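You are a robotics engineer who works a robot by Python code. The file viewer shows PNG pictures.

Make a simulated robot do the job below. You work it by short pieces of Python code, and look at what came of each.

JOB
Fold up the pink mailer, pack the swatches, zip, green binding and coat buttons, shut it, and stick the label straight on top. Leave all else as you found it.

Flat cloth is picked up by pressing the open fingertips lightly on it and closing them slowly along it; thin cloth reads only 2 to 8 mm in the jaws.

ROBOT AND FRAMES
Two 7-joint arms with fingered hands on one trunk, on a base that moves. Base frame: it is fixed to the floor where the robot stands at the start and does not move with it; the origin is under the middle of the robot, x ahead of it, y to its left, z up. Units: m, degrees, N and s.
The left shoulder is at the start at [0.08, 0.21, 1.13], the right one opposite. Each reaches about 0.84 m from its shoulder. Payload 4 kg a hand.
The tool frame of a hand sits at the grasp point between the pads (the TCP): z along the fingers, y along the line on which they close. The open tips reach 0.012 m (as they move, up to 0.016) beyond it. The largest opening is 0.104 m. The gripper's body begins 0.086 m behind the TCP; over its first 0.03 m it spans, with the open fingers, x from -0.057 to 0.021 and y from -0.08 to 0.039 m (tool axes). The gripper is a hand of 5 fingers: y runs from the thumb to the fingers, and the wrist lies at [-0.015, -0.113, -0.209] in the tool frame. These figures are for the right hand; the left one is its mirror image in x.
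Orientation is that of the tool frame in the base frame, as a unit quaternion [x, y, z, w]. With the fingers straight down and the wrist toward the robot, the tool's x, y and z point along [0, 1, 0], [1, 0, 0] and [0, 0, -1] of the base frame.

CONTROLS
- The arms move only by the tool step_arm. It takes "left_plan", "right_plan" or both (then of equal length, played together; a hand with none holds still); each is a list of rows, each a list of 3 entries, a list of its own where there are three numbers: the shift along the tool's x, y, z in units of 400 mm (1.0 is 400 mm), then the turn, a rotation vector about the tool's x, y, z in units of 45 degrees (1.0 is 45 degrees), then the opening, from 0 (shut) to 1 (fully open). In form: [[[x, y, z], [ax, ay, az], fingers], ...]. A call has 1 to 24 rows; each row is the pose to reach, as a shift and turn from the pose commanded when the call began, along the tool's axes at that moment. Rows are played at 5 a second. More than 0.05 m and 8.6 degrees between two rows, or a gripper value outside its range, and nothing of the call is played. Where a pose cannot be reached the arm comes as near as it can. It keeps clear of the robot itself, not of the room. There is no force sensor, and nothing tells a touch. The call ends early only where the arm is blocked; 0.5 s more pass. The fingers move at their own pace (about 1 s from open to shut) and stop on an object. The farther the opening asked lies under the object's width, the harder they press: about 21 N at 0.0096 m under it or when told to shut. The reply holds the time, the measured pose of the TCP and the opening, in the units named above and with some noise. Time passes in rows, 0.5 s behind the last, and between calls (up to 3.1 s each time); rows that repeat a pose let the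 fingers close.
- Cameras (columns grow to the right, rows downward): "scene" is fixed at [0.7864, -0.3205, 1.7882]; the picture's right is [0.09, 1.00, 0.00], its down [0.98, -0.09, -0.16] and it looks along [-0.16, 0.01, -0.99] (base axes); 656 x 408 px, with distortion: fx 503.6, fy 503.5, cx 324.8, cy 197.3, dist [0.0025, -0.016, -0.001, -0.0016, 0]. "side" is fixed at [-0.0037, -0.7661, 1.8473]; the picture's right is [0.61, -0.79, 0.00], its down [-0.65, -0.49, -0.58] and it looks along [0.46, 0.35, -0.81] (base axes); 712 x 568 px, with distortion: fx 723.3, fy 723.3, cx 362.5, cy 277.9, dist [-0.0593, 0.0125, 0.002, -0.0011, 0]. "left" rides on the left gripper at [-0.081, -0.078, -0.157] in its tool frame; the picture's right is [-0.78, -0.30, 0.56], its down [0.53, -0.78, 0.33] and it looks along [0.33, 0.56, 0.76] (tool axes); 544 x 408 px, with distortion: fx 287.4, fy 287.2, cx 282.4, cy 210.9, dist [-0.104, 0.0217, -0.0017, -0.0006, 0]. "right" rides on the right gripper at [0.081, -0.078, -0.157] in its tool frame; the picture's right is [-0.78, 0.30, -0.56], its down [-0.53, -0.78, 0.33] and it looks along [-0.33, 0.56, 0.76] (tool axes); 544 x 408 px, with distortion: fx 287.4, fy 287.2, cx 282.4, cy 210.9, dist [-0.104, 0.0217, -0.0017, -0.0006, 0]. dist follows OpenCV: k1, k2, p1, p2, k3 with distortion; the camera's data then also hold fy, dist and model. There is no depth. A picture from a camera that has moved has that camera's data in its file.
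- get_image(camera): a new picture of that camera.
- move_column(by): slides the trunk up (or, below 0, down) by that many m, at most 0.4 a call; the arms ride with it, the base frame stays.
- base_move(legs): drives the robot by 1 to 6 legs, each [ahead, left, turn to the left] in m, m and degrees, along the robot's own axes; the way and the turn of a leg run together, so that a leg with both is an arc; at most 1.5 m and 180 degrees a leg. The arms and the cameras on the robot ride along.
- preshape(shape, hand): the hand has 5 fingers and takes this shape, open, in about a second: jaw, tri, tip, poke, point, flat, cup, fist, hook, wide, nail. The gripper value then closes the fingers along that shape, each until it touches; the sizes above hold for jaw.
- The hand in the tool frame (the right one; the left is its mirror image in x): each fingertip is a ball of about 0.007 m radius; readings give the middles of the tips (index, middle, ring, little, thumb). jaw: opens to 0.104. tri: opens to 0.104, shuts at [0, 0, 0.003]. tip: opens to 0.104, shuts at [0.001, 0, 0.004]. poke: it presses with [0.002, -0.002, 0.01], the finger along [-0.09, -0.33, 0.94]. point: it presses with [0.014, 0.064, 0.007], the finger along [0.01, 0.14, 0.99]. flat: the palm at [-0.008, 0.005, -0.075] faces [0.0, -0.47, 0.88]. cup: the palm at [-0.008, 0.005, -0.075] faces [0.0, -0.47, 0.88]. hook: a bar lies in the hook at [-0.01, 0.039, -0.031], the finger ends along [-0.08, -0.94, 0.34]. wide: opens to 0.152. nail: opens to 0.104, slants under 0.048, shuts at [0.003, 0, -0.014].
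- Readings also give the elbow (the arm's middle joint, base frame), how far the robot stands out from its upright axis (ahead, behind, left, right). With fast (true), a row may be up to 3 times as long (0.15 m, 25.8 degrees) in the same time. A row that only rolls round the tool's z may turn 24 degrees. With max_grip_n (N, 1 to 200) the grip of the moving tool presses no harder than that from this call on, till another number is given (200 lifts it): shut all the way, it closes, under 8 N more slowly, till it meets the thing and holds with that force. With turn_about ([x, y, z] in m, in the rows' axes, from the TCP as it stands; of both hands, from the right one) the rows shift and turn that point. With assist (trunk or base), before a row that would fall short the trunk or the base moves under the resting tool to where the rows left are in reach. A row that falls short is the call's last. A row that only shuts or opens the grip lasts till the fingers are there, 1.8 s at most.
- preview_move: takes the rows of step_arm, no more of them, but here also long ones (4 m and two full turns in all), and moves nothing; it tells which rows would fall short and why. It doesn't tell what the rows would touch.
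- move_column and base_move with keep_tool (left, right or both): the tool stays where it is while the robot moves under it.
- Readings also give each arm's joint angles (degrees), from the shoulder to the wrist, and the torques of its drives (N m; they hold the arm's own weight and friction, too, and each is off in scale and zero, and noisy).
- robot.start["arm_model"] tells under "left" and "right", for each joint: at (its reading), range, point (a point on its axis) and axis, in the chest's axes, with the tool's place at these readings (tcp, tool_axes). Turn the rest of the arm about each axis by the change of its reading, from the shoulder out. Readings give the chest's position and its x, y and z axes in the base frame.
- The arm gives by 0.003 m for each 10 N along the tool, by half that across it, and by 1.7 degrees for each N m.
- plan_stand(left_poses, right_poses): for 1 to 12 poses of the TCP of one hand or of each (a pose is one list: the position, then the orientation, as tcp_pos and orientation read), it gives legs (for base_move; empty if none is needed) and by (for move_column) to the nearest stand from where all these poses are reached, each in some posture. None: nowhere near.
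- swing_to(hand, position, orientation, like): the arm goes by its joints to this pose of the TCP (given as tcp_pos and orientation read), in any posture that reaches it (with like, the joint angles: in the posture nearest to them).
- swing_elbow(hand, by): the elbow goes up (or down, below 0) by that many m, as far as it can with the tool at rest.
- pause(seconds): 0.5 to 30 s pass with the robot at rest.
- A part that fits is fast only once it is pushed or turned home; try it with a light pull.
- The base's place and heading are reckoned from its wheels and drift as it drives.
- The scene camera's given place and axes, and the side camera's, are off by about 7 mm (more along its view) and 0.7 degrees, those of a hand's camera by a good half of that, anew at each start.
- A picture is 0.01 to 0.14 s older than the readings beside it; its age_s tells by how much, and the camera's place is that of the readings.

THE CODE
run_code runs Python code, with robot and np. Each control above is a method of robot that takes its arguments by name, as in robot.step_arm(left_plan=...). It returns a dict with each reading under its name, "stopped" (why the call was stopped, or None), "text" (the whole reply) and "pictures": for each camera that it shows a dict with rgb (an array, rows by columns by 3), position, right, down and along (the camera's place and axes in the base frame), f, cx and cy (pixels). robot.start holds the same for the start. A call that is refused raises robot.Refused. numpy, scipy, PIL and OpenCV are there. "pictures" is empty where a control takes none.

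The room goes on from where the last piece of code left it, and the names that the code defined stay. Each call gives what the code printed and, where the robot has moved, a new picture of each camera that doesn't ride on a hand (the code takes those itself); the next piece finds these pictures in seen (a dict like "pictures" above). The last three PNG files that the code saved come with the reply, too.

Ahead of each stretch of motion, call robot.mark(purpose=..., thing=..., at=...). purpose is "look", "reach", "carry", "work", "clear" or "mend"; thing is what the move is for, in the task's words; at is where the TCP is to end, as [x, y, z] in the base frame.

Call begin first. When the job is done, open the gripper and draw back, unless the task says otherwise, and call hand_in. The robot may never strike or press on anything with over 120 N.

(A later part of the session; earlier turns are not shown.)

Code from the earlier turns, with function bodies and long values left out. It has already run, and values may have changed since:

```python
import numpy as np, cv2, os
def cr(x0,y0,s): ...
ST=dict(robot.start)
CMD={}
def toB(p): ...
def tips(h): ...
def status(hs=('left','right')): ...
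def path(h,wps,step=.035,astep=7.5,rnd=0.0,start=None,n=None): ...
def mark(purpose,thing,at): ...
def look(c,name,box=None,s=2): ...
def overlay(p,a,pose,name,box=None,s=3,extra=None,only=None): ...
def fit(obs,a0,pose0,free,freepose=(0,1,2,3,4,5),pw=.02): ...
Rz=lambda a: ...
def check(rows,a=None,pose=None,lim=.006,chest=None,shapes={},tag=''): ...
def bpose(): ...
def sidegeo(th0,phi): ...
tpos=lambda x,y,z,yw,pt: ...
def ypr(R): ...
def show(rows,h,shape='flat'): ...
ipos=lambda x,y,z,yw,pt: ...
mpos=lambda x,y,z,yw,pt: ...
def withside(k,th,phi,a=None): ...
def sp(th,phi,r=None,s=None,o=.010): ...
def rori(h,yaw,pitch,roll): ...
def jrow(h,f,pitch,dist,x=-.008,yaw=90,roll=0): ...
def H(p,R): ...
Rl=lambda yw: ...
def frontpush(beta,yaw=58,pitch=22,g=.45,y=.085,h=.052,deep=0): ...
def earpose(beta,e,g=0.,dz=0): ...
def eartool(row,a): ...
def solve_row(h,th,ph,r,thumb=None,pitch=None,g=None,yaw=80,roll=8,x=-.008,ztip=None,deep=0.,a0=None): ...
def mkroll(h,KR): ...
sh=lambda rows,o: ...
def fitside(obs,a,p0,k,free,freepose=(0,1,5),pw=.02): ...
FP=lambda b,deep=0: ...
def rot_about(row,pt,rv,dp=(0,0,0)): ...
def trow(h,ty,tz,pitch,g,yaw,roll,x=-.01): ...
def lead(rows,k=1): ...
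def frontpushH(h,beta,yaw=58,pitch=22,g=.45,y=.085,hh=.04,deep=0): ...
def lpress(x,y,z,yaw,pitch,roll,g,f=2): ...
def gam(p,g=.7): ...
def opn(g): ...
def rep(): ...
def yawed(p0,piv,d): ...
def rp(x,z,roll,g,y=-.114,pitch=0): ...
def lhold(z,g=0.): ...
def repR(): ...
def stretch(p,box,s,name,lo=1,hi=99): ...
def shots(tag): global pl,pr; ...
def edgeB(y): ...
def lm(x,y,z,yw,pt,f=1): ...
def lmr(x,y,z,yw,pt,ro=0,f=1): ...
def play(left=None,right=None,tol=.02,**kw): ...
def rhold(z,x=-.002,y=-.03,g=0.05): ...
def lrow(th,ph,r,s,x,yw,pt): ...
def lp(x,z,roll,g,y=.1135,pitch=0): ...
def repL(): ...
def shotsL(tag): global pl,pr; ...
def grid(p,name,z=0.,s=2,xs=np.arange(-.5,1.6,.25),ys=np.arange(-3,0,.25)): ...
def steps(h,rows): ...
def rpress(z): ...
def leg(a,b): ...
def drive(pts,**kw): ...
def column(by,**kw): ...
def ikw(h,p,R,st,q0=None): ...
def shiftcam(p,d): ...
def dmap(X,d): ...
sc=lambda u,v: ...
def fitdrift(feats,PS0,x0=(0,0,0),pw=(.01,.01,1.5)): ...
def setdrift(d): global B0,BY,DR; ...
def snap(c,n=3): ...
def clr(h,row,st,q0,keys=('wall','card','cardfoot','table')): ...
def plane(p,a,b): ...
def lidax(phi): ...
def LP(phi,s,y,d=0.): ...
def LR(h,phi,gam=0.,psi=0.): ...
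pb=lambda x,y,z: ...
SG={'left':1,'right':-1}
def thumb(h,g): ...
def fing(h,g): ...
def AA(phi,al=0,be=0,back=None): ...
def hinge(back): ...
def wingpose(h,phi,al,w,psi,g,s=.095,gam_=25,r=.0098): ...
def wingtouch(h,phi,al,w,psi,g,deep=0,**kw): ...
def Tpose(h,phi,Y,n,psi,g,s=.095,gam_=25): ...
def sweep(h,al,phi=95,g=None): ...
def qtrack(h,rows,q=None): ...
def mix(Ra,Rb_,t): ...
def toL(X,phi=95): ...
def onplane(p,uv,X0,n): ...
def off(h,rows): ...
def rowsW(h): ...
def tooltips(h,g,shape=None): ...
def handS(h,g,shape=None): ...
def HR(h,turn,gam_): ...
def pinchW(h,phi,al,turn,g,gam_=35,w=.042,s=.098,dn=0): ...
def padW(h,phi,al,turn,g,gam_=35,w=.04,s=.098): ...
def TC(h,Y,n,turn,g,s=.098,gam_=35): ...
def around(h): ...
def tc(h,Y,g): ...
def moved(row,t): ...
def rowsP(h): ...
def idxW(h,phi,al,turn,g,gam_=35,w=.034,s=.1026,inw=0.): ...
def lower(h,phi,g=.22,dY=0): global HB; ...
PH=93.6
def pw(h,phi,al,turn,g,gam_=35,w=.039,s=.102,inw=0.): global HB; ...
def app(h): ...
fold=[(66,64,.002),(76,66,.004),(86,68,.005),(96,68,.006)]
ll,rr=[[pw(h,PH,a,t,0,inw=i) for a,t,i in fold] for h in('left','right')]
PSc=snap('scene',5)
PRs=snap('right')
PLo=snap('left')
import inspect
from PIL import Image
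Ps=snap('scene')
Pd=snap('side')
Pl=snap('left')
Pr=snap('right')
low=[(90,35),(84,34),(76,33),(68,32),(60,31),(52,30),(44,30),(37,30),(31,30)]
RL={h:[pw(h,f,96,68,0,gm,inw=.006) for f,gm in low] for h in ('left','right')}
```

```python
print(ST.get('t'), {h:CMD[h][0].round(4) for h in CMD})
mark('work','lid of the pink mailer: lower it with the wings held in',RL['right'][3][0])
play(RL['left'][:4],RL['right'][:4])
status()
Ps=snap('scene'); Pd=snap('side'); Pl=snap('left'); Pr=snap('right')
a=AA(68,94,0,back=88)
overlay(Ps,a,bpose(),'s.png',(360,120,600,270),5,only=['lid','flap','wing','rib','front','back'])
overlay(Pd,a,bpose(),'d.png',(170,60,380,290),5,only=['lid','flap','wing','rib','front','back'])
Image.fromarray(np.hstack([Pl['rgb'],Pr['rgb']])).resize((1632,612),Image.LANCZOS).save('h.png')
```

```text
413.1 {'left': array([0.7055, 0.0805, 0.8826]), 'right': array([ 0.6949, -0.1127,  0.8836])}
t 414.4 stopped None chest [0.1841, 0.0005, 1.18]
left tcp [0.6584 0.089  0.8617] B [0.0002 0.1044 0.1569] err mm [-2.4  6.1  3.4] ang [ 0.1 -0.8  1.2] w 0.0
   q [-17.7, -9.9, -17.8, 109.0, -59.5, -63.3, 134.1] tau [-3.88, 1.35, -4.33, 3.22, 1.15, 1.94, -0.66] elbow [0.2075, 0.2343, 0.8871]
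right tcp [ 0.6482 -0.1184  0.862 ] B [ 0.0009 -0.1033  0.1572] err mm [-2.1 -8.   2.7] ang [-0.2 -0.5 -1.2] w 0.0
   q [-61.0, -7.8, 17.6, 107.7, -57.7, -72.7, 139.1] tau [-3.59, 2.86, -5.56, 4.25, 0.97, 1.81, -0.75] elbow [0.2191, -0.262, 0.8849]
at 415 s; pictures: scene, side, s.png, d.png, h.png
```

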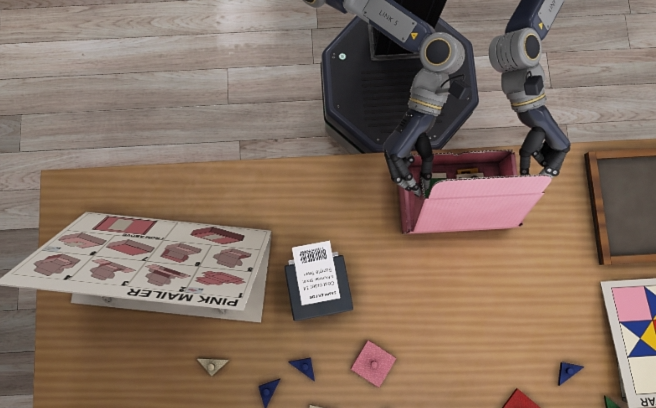

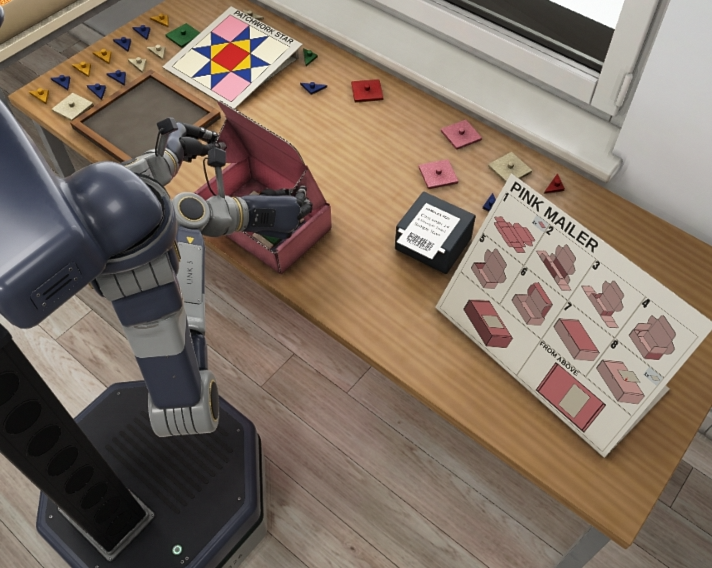

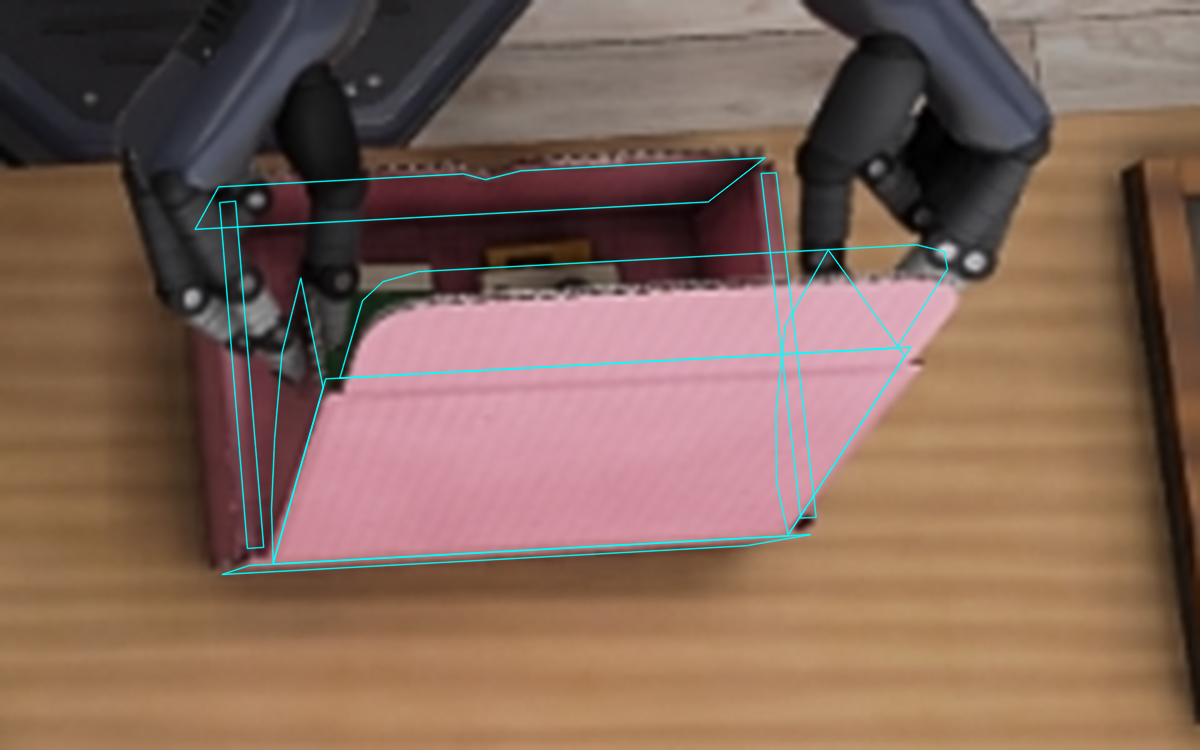

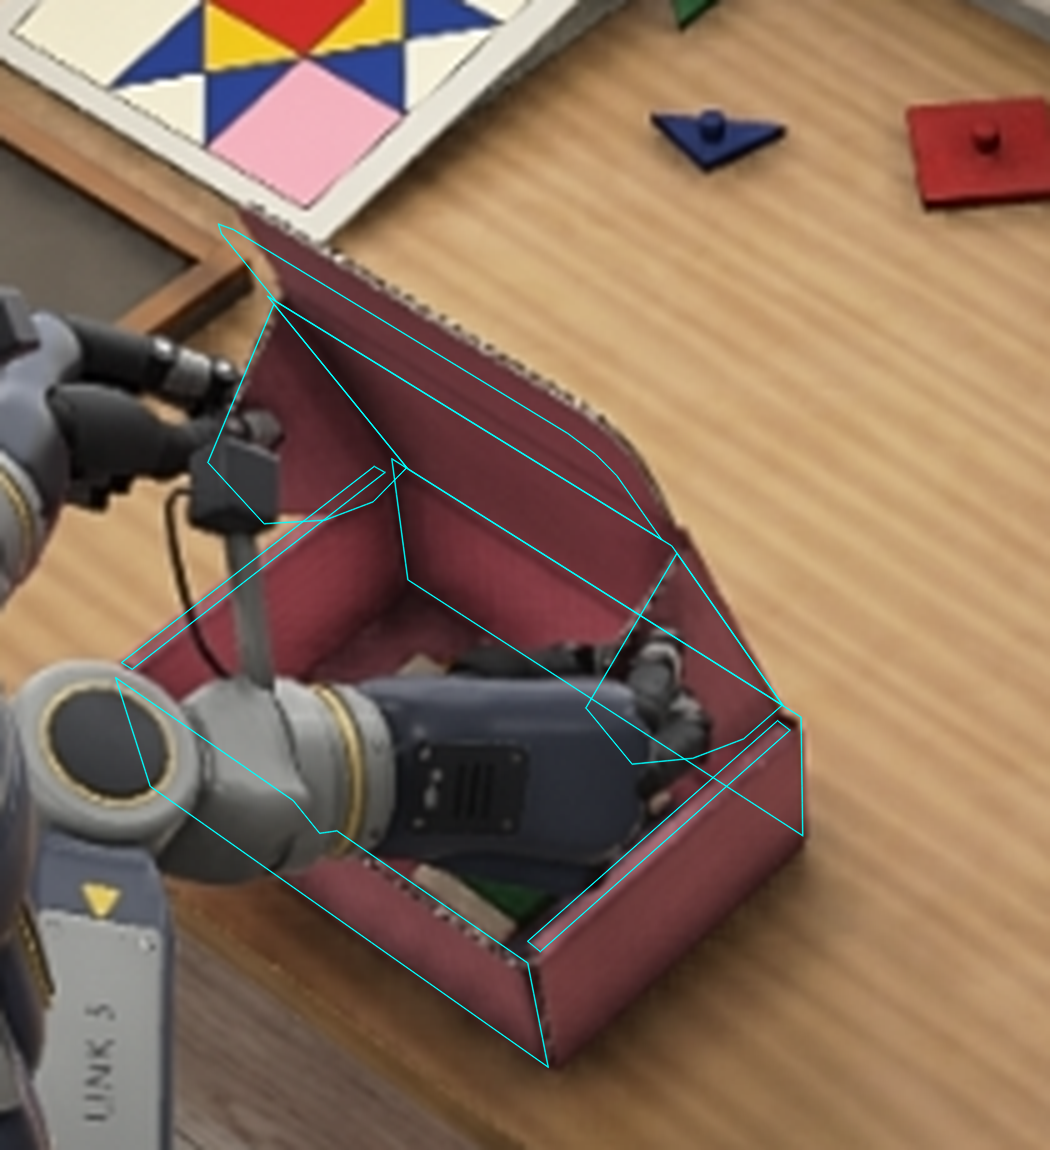

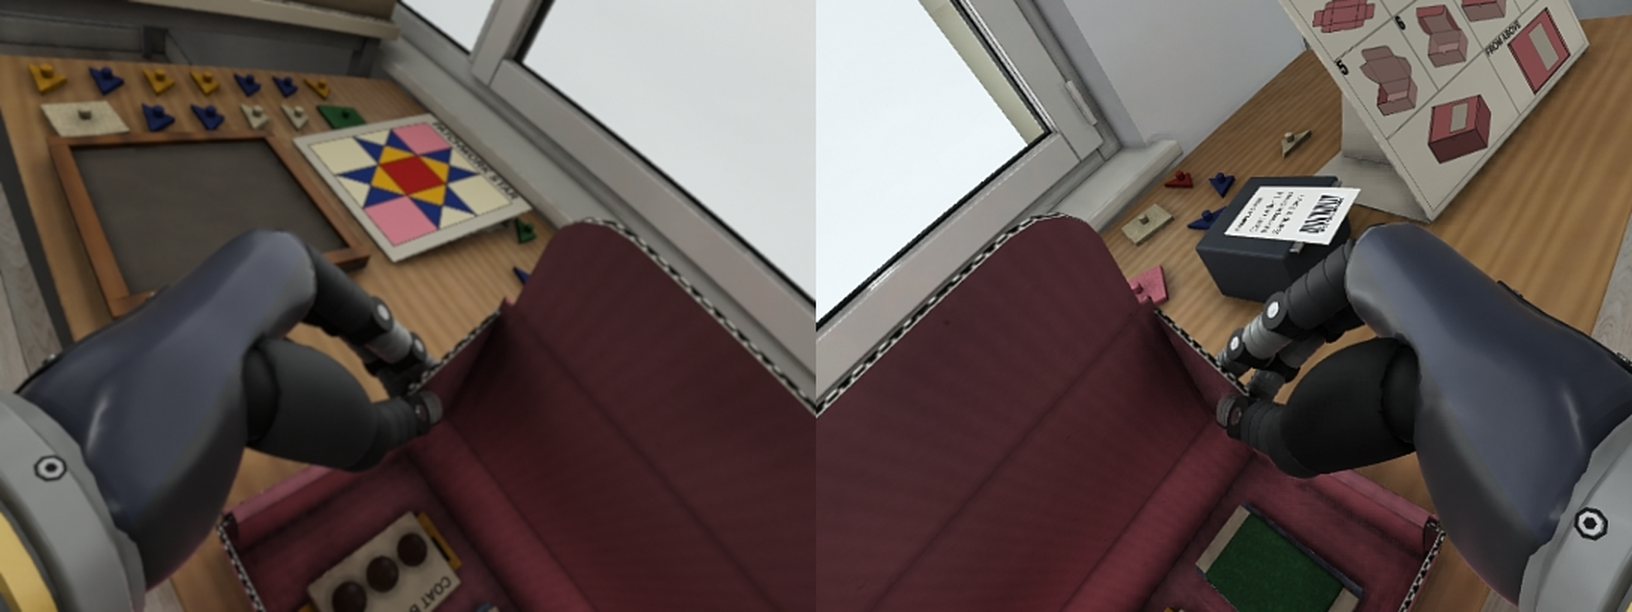

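```python
def enh(p,box,s,gam=.55):
    im=Image.fromarray(p['rgb']).crop(box); im=im.resize((im.width*s,im.height*s),Image.LANCZOS)
    a=(np.array(im)/255.)**gam; return (a*255).astype(np.uint8)
Pl=snap('left',8); Pr=snap('right',8); Pd=snap('side',8); Ps=snap('scene',8)
Image.fromarray(np.hstack([enh(Pl,(200,240,340,380),6),enh(Pr,(210,240,350,380),6)])).save('h.png')
Image.fromarray(np.hstack([enh(Pd,(205,110,275,190),10,.7),enh(Pd,(280,155,350,235),10,.7)])).save('d.png')
Image.fromarray(enh(Ps,(390,160,460,245),10,.7)).save('s.png')
```

```text
at 415 s; pictures: h.png, d.png, s.png
```

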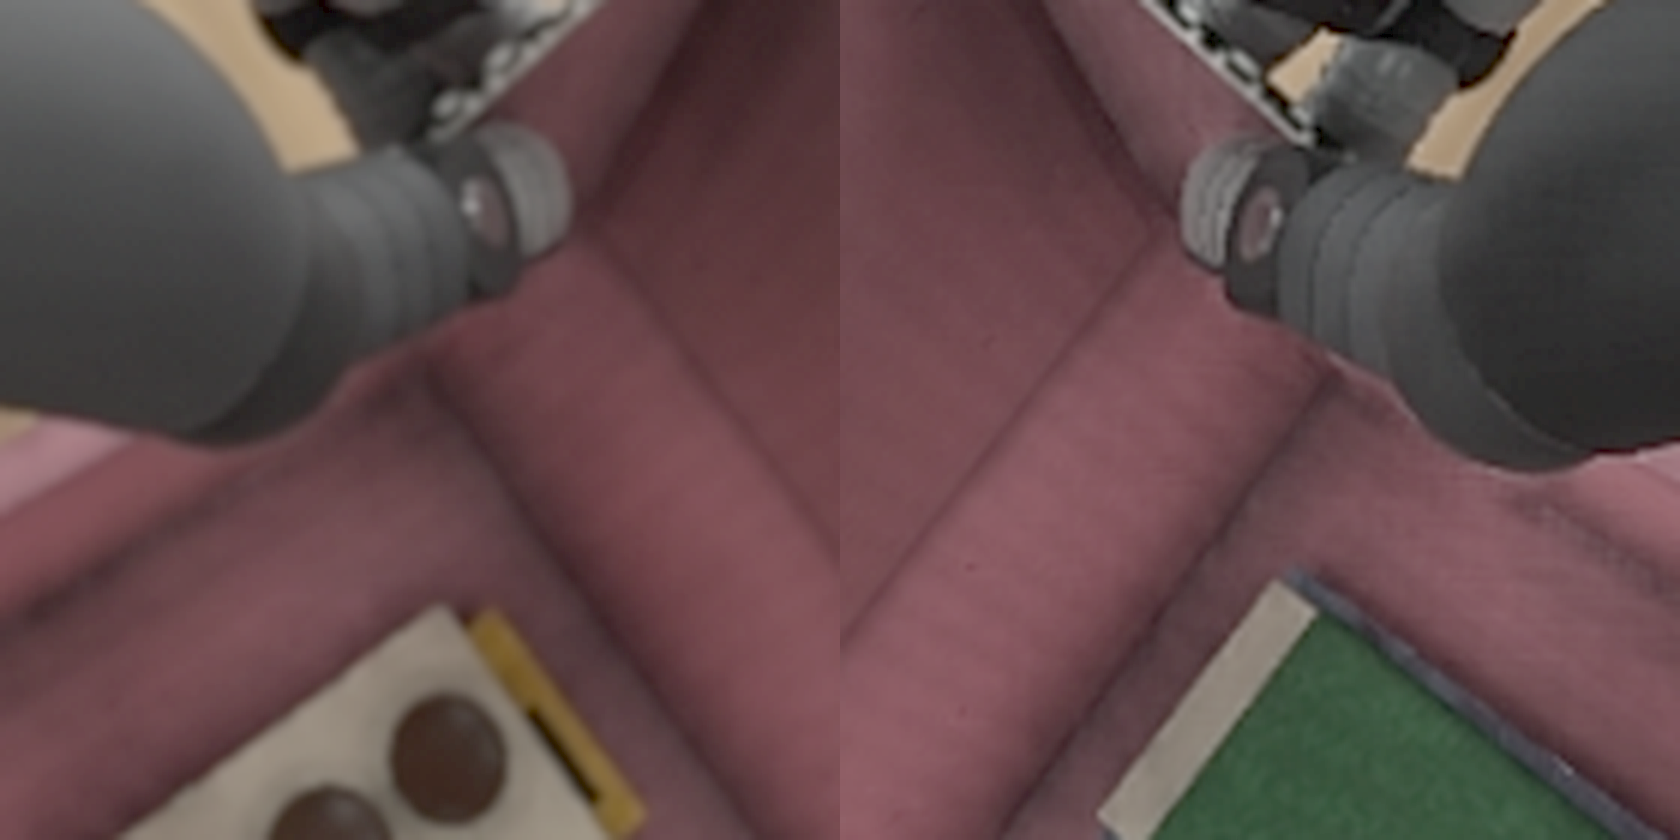

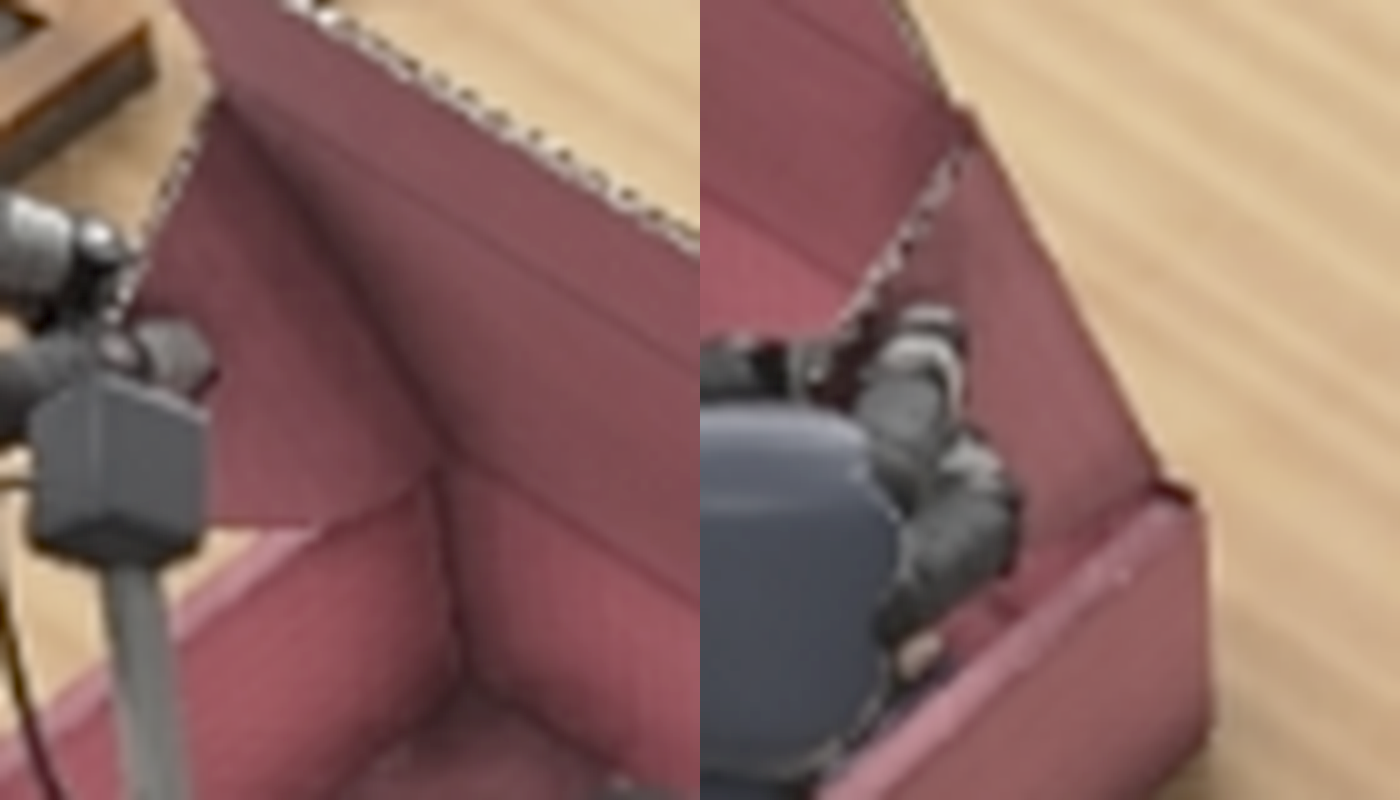

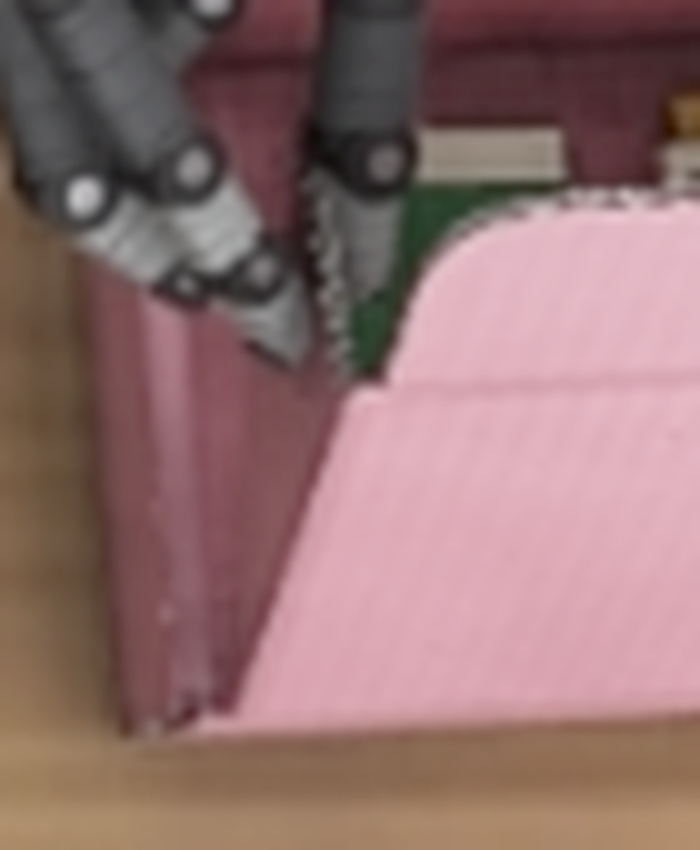

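```python
Image.fromarray(enh(Ps,(390,140,560,245),8,.8)).save('s.png')
Image.fromarray(enh(Pd,(185,90,345,285),6,.8)).save('d.png')
for h in ('left','right'): print(h,toB(tips(h)).round(4) if tips(h).ndim==1 else np.array([toB(t) for t in tips(h)]).round(4))
```

```text
left [[ 0.0145  0.1074  0.1647]
 [-0.0011  0.1087  0.1477]
 [-0.066   0.1247  0.1701]
 [-0.0758  0.1283  0.1624]
 [ 0.0002  0.0946  0.1557]]
right [[ 0.0123 -0.1056  0.1634]
 [ 0.0006 -0.106   0.1479]
 [-0.0652 -0.1237  0.1707]
 [-0.0756 -0.126   0.1632]
 [-0.0002 -0.0928  0.1558]]
at 415 s; pictures: s.png, d.png
```

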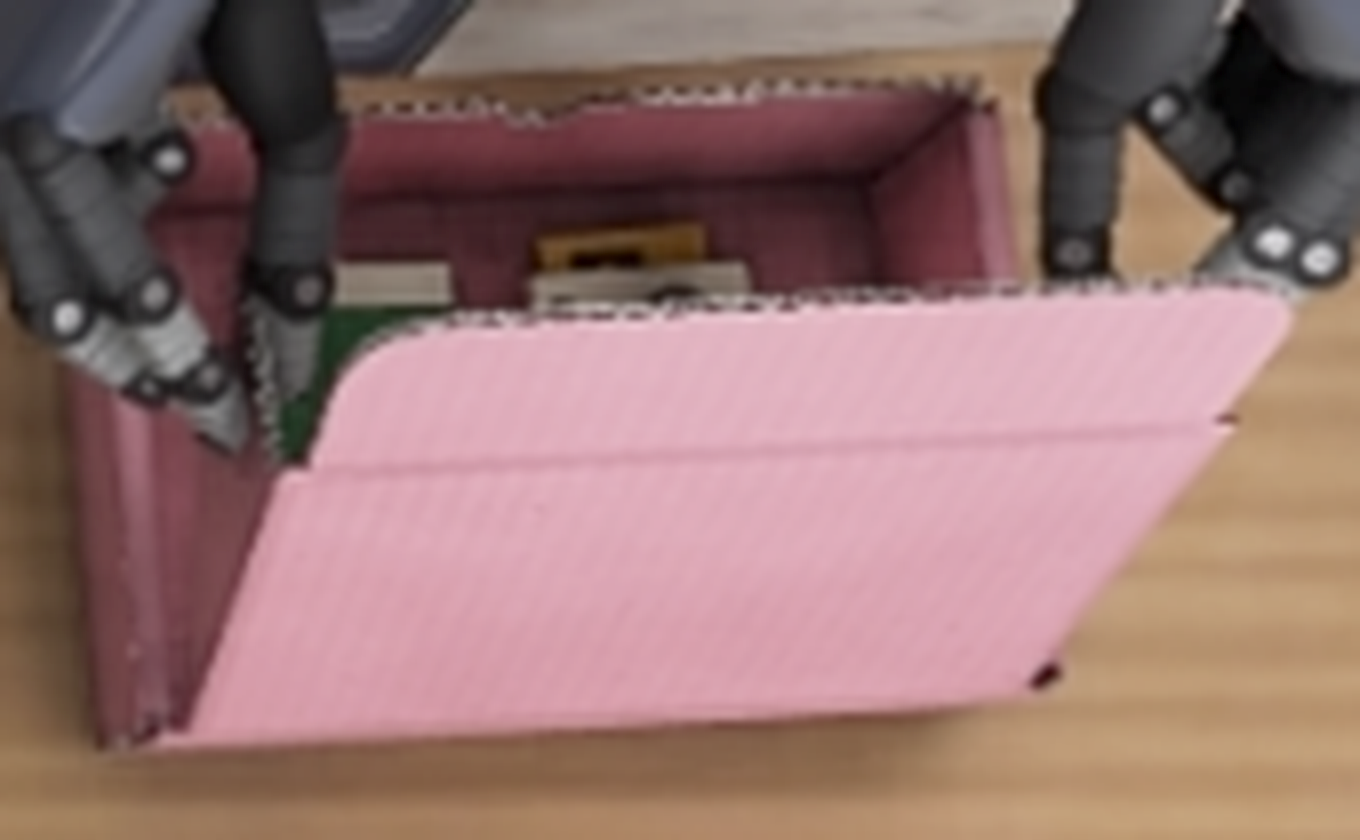

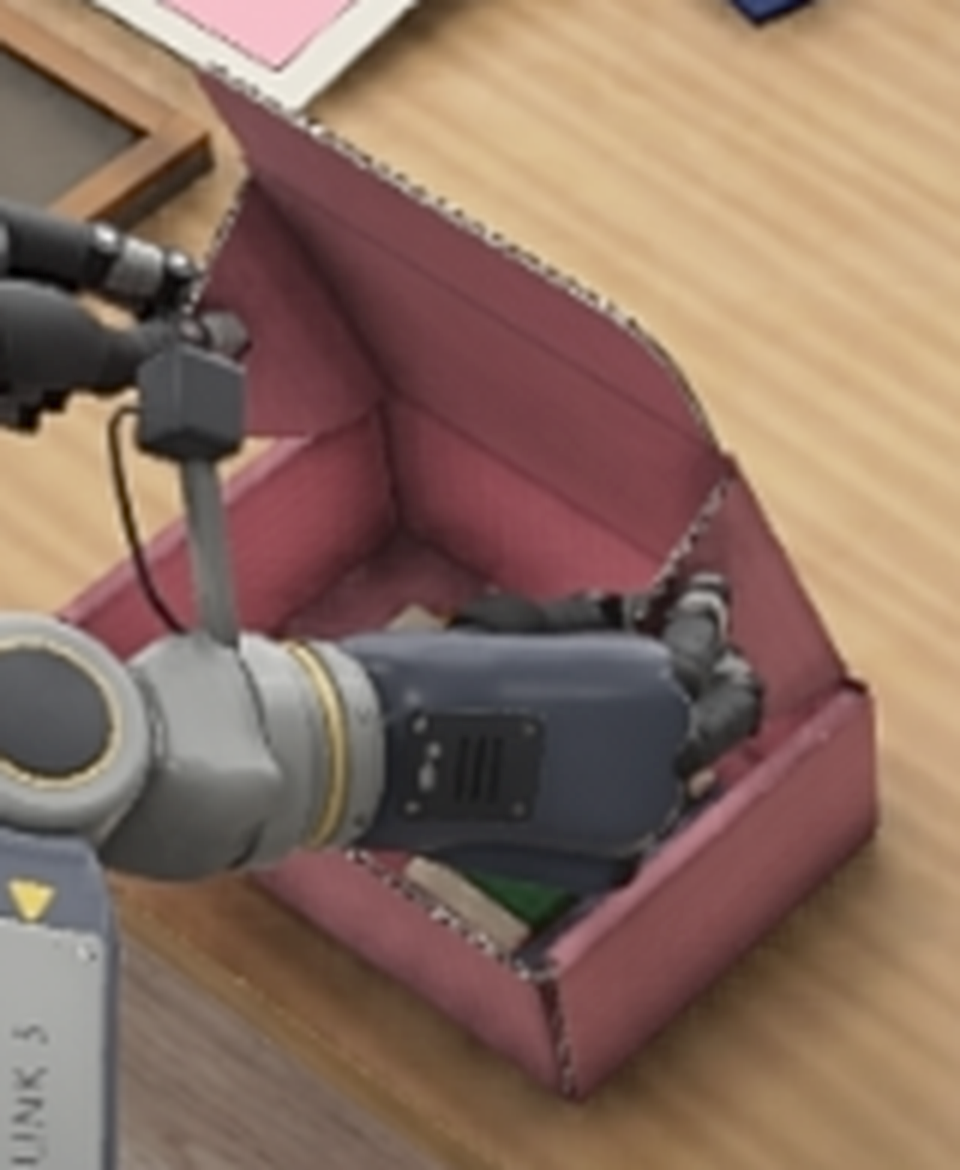

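```python
S=cr(390,140,8); D=cr(185,90,6)
obs=[(Ps,S(978,84),('front',-.145,.1133)),(Ps,S(537,123),('front',-.134,0)),
(Ps,S(281,474),('lid',.29,-.104)),(Ps,S(1238,422),('lid',.29,.104)),
(Ps,S(188,737),('lid',.147,-.104)),(Ps,S(1030,690),('lid',.147,.104)),
(Ps,S(100,747),('base',.076,-.119)),
(Pd,D(575,1098),('base',-.076,-.117)),(Pd,D(878,828),('base',.076,-.117)),(Pd,D(546,978),('front',-.145,-.1133)),
(Pd,D(735,460),('lid',.29,-.104)),(Pd,D(247,172),('lid',.29,.104)),(Pd,D(846,677),('lid',.147,-.104)),(Pd,D(388,392),('lid',.147,.104))]
a1,p1=fit(obs,AA(71,94,0,back=88),bpose(),['lid','back'],(0,1,5))
a2,p2=fit(obs,AA(71,94,0,back=88),bpose(),['lid','back'],(0,1,2,3,4,5))
print(180-a1['back']-a1['lid'],180-a2['back']-a2['lid'])
```

```text
{'lid': np.float64(19.4), 'back': np.float64(88.9)} [ 0.6514 -0.0155  0.7048  0.      0.     -2.7659] res [0.3 0.5 0.5 1.6 0.9 1.5 1.2 1.8 0.3 0.6 0.9 2.3 1.1 0.9]
{'lid': np.float64(19.8), 'back': np.float64(89.4)} [ 0.6509 -0.0146  0.7038  0.2993  1.0411 -2.5223] res [0.6 0.3 0.6 2.1 1.1 1.4 1.3 1.7 0.8 0.4 0.4 1.6 0.5 0.5]
71.73768223738097 70.7479648165935
at 415 s; pictures: none, as the robot has not moved
```

```python
B0=np.array([0.6514,-0.0154,0.7048]); BY=-2.8
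RL={h:[pw(h,f,96,68,0,gm,inw=.006) for f,gm in low[4:]] for h in ('left','right')}
for i,(f,gm) in enumerate(low[4:]):
    print(f); check({h:RL[h][i] for h in RL},AA(f+2,94,0,back=89),bpose(),lim=.008)
```

```text
60
 l/wingL:indexTip-7,middleTip-6,index+1,thumbTip+3 | r/wingR:middleTip-9,indexTip-4,index-2,middle+5 | hands wrist-wrist 20
52
 l/wingL:indexTip-7,middleTip-6,index+1,thumbTip+3 | r/wingR:middleTip-9,indexTip-4,index-2,middle+5 | hands wrist-wrist 21
44
 l/wingL:indexTip-7,middleTip-6,index+1,thumbTip+3 | r/wingR:middleTip-9,indexTip-4,index-2,middle+5 | hands wrist-wrist 21
37
 l/wingL:indexTip-7,middleTip-6,index+1,thumbTip+3 | r/wingR:middleTip-9,indexTip-4,index-2,middle+5 | hands wrist-wrist 21
31
 l/wingL:indexTip-8,middleTip-6,index+1,thumbTip+3 | l/ribL:middleTip+4,middle+8 | l/inL:middleTip+5 | r/wingR:middleTip-9,indexTip-4,index-2,middle+5 | r/ribR:middleTip+5 | r/inR:middleTip+5 | hands wrist-wrist 21
at 415 s; pictures: none, as the robot has not moved
```

```python
mark('work','lid of the pink mailer: lower it with the wings held in',RL['right'][-1][0])
play(RL['left'],RL['right'])
status()
Ps=snap('scene',6); Pd=snap('side',6); Pl=snap('left',4); Pr=snap('right',4)
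Image.fromarray(enh(Ps,(380,110,570,245),7,.8)).save('s.png')
Image.fromarray(enh(Pd,(165,100,345,295),6,.8)).save('d.png')
Image.fromarray(np.hstack([enh(Pl,(0,0,544,408),2,.7),enh(Pr,(0,0,544,408),2,.7)])).save('h.png')
for h in ('left','right'): print(h,np.array([toB(t) for t in tips(h)]).round(4))
```

```text
t 416.3 stopped None chest [0.1831, -0.0011, 1.1785]
left tcp [0.6228 0.087  0.7994] B [-0.0336  0.1009  0.0946] err mm [-2.2  2.6  1.9] ang [ 0.  -0.3  0.9] w 0.0
   q [-19.4, -17.5, -19.0, 101.0, -71.8, -58.0, 152.7] tau [-2.68, 1.66, -3.35, 4.63, 0.16, 1.66, -0.44] elbow [0.1756, 0.2536, 0.897]
right tcp [ 0.6138 -0.1147  0.7977] B [-0.0327 -0.101   0.0929] err mm [-1.3 -5.7 -0.8] ang [ 0.  -0.2 -1. ] w 0.0
   q [-67.1, -15.1, 14.4, 99.7, -63.4, -72.9, 158.9] tau [-2.24, 2.97, -2.92, 6.56, -0.7, 1.74, -0.46] elbow [0.2061, -0.2999, 0.8954]
left [[-0.0231  0.1056  0.0958]
 [-0.0322  0.1055  0.0856]
 [-0.0999  0.1219  0.1059]
 [-0.1095  0.1254  0.0979]
 [-0.0359  0.0903  0.0924]]
right [[-0.0204 -0.1028  0.1008]
 [-0.0328 -0.1034  0.0828]
 [-0.0991 -0.1219  0.1042]
 [-0.1092 -0.1241  0.0964]
 [-0.0339 -0.0891  0.0918]]
at 417 s; pictures: scene, side, s.png, d.png
```

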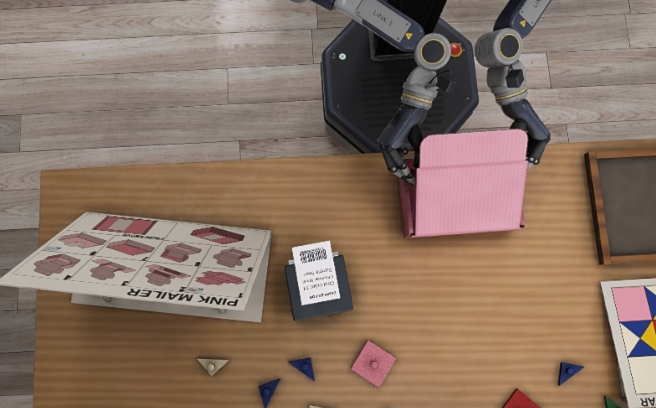

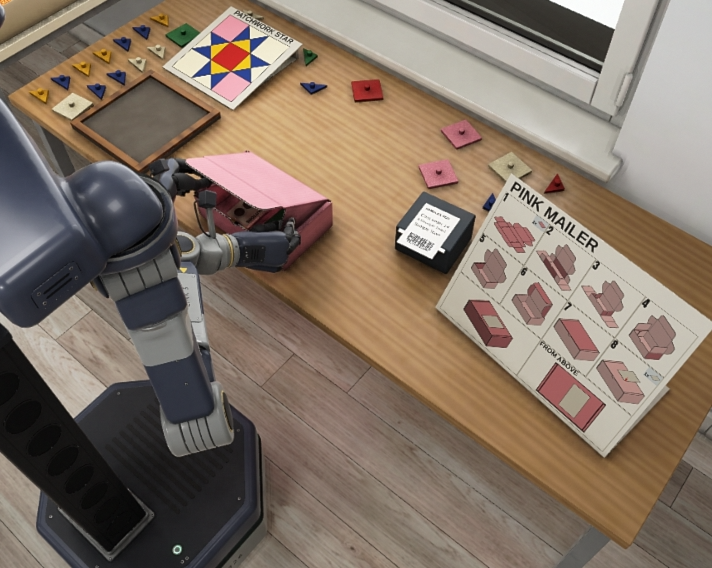

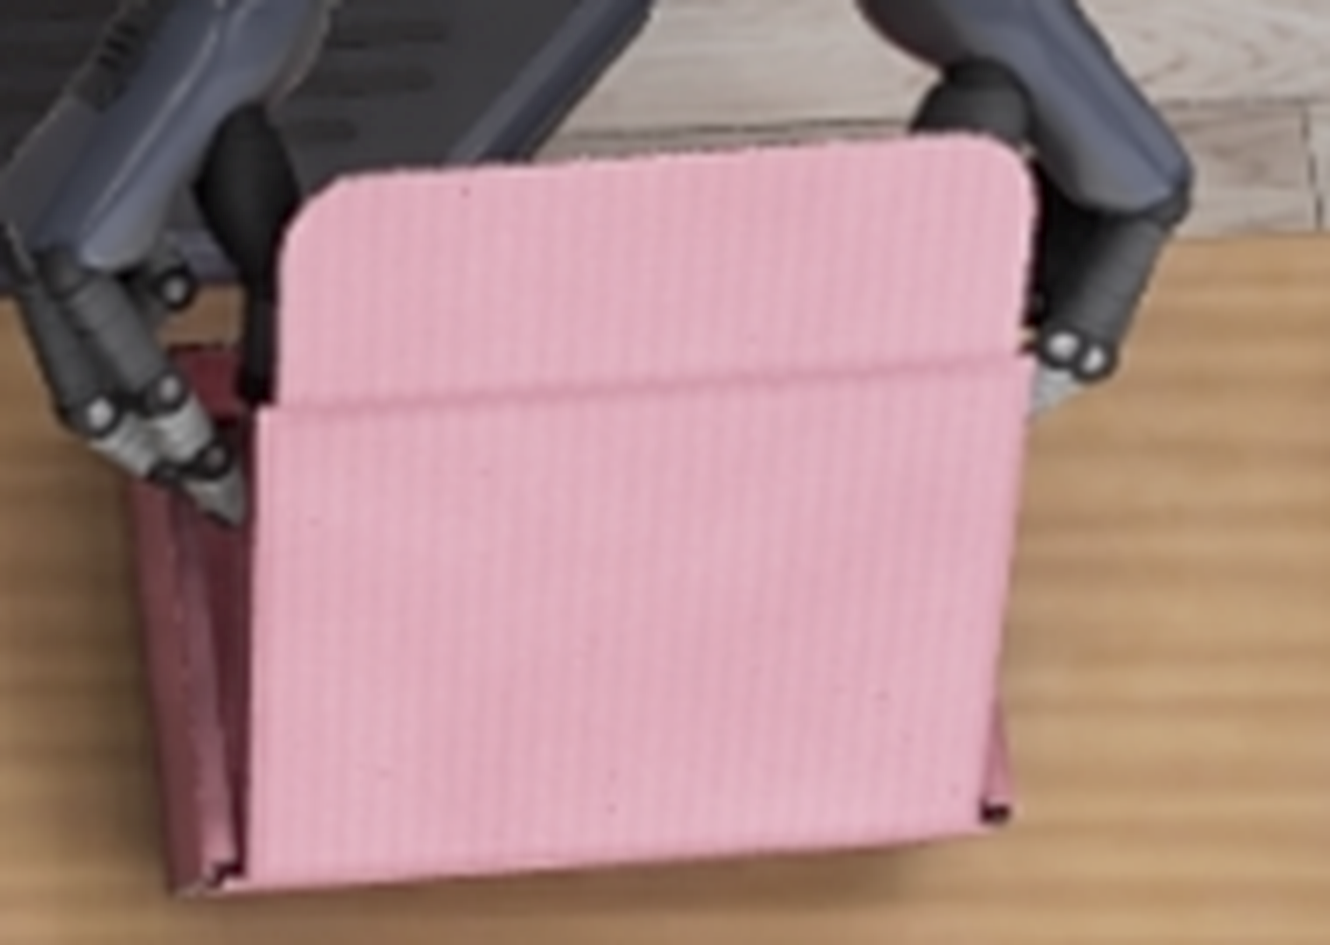

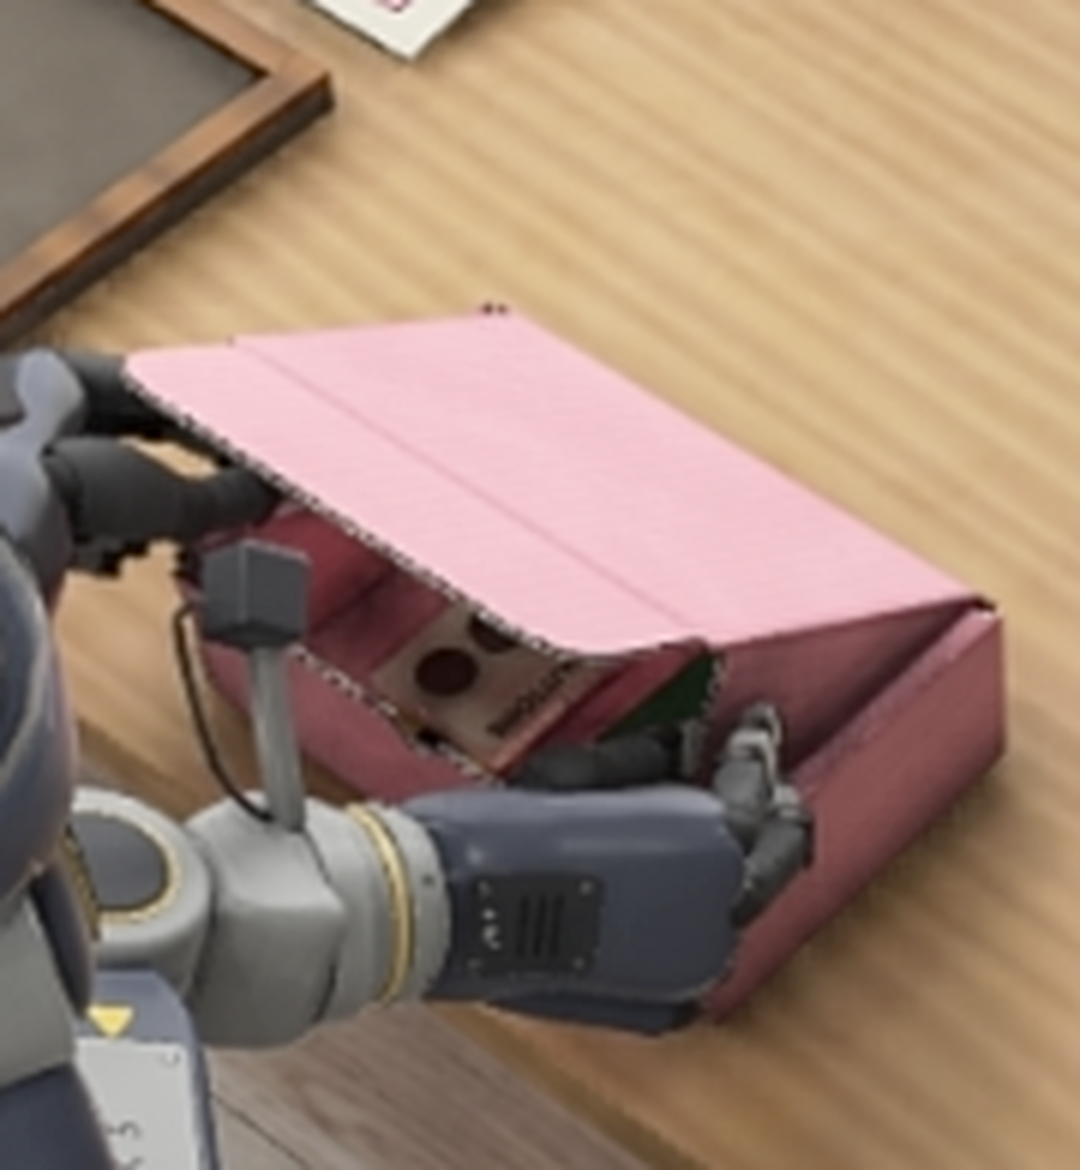

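```python
S=cr(380,110,7); D=cr(165,100,6)
obs=[(Ps,S(259,409),('lid',.29,-.104)),(Ps,S(1035,356),('lid',.29,.104)),
(Ps,S(244,878),('lid',.147,-.104)),(Ps,S(982,824),('lid',.147,.104)),
(Ps,S(174,894),('base',.076,-.119)),(Ps,S(165,352),('front',-.145,-.1133)),
(Ps,S(390,174),('flap',.356,-.083)),(Ps,S(960,134),('flap',.356,.083)),
(Pd,D(1004,752),('base',.076,-.117)),(Pd,D(712,646),('lid',.29,-.104)),(Pd,D(230,340),('lid',.29,.104)),(Pd,D(972,596),('lid',.147,-.104)),(Pd,D(508,312),('lid',.147,.104))]
a1,p1=fit(obs,AA(35,94,0,back=89),bpose(),['lid','back','flap'],(0,1,5))
a2,p2=fit(obs,AA(35,94,0,back=89),bpose(),['lid','back','flap'],(0,1,2,3,4,5))
print(180-a1['back']-a1['lid'],180-a2['back']-a2['lid'])
Image.fromarray(np.hstack([enh(Pl,(0,0,544,408),1,.7),enh(Pr,(0,0,544,408),1,.7)])).resize((1632,612),Image.LANCZOS).save('h.png')
overlay(Pd,a1,p1,'d.png',(165,100,345,295),5,only=['lid','flap','wing','rib','front','back','base'])
```

```text
{'lid': np.float64(57.4), 'back': np.float64(88.6), 'flap': np.float64(-1.2)} [ 0.6567 -0.0132  0.7048  0.      0.     -1.9036] res [0.8 0.8 1.7 0.9 1.2 0.7 5.8 2.7 0.1 0.3 0.3 0.6 0.9]
{'lid': np.float64(56.5), 'back': np.float64(86.5), 'flap': np.float64(-0.6)} [ 0.6578 -0.0118  0.7008  0.6759 -2.8877 -2.028 ] res [0.7 0.7 1.8 0.5 0.7 0.3 6.4 2.4 0.1 0.3 0.2 0.3 0.8]
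34.024767955666434 37.01250111133571
at 417 s; pictures: h.png, d.png
```

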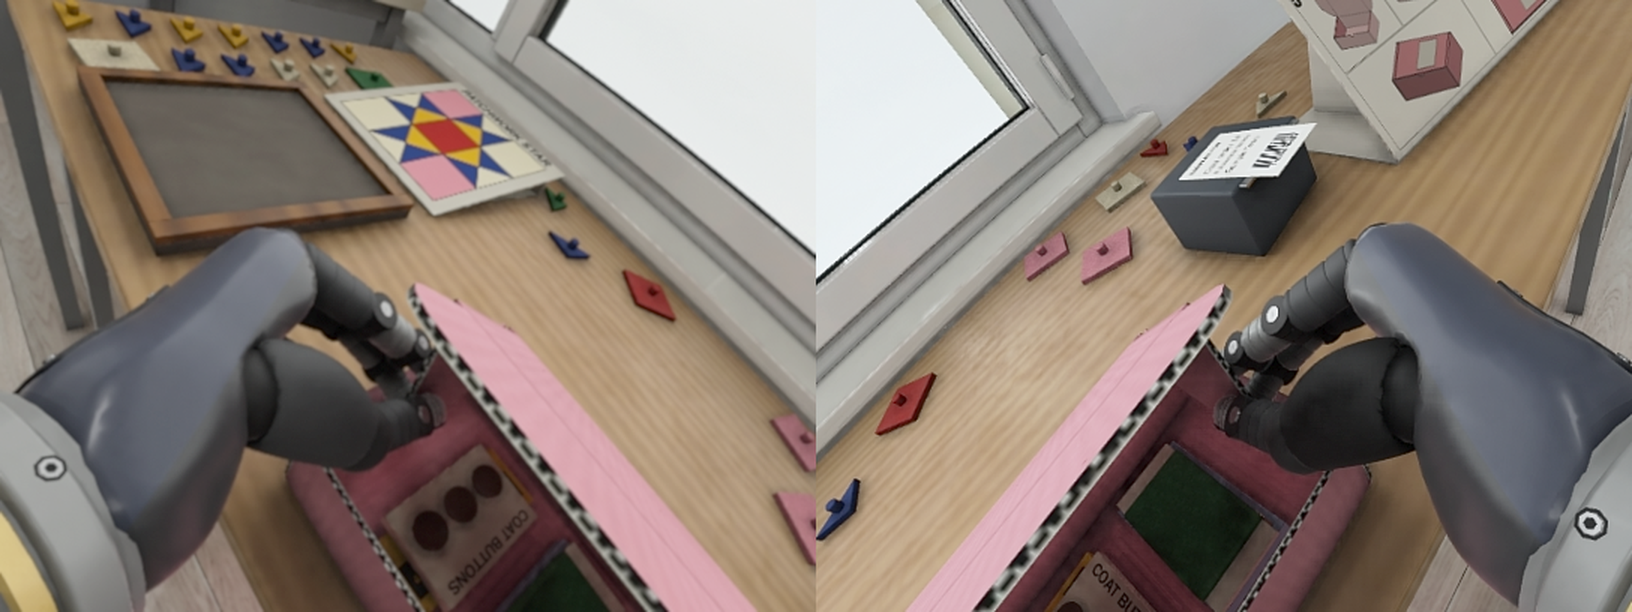

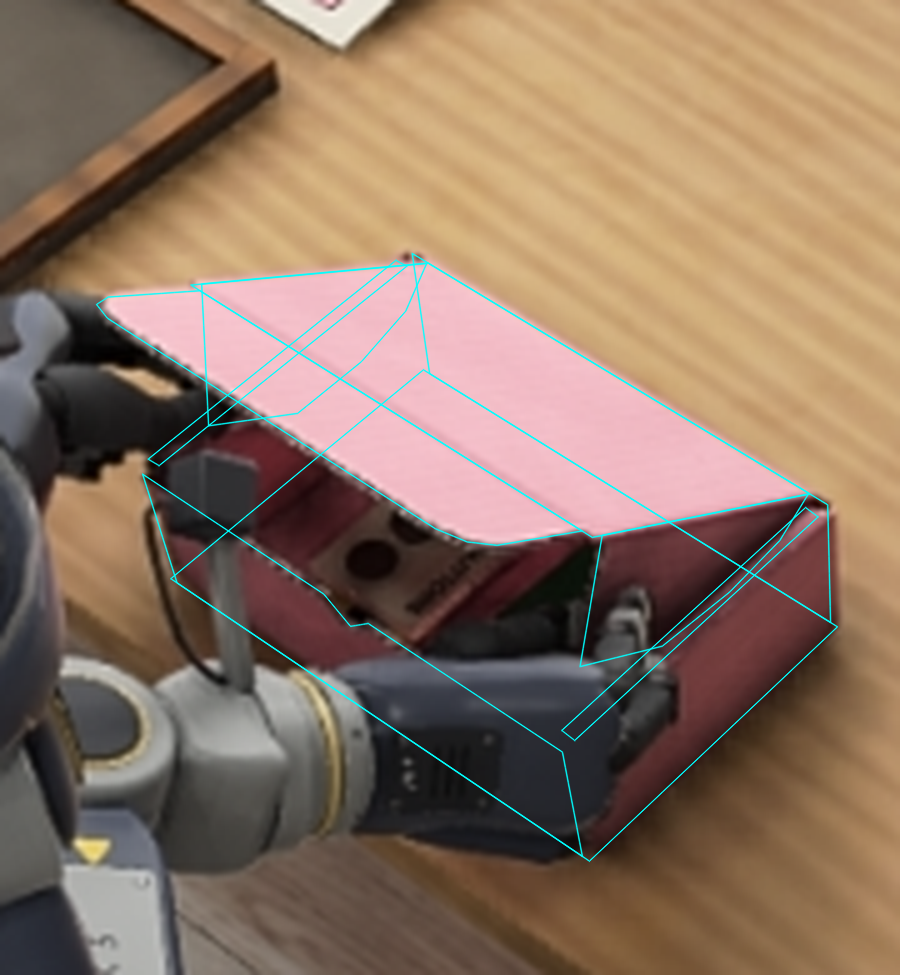

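```python
B0=np.array([0.6567,-0.0132,0.7048]); BY=-1.9
Yb=Rz(BY)@np.array([0,1.,0])
RL={}
for h in ('left','right'):
    p,R,g=CMD[h]; up_=np.array([.001,0,.003])
    RL[h]=[[p+SG[h]*Yb*.005+up_*.6,R,0],[p+SG[h]*Yb*.009+up_,R,0],[p+SG[h]*Yb*.0095+up_,R,0],[p+SG[h]*Yb*.0097+up_,R,.08],[p+SG[h]*Yb*.010+up_,R,.16],[p+SG[h]*Yb*.010+up_,R,.26]]
mark('clear','wings of the pink mailer: let them rest on the side walls',RL['right'][-1][0])
play(RL['left'],RL['right'])
status()
Ps=snap('scene',6); Pd=snap('side',6); Pl=snap('left',4); Pr=snap('right',4)
Image.fromarray(np.hstack([enh(Pl,(0,0,544,408),1,.7),enh(Pr,(0,0,544,408),1,.7)])).resize((1632,612),Image.LANCZOS).save('h.png')
Image.fromarray(enh(Ps,(380,110,570,245),7,.8)).save('s.png')
Image.fromarray(enh(Pd,(165,100,345,295),6,.8)).save('d.png')
for h in ('left','right'): print(h,np.array([toB(t) for t in tips(h)]).round(4))
```

```text
t 419.8 stopped None chest [0.1842, 0.0003, 1.1793]
left tcp [0.6251 0.093  0.799 ] B [-0.0351  0.1051  0.0942] err mm [-1.2 -1.4 -1.5] ang [0.1 0.2 0.2] w 0.0247
   q [-19.0, -18.7, -17.2, 102.4, -70.5, -55.2, 150.6] tau [-0.26, 1.71, -0.32, 6.57, -0.94, 0.14, -0.01] elbow [0.1671, 0.2552, 0.9003]
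right tcp [ 0.6145 -0.12    0.7999] B [-0.0386 -0.1081  0.0951] err mm [-1.3 -1.  -1.6] ang [ 0.   0.2 -0.2] w 0.0264
   q [-66.5, -16.6, 14.9, 101.3, -62.5, -71.3, 157.8] tau [0.03, 1.32, 1.18, 5.98, -0.82, -0.02, -0.01] elbow [0.2047, -0.3061, 0.8922]
left [[-0.0201  0.1217  0.1001]
 [-0.0277  0.125   0.0851]
 [-0.093   0.122   0.1004]
 [-0.1053  0.1251  0.0947]
 [-0.0409  0.083   0.0931]]
right [[-0.0241 -0.1241  0.101 ]
 [-0.0315 -0.1285  0.0851]
 [-0.0973 -0.123   0.1012]
 [-0.1083 -0.1262  0.0948]
 [-0.0447 -0.0861  0.094 ]]
at 420 s; pictures: scene, side, h.png, s.png, d.png
```

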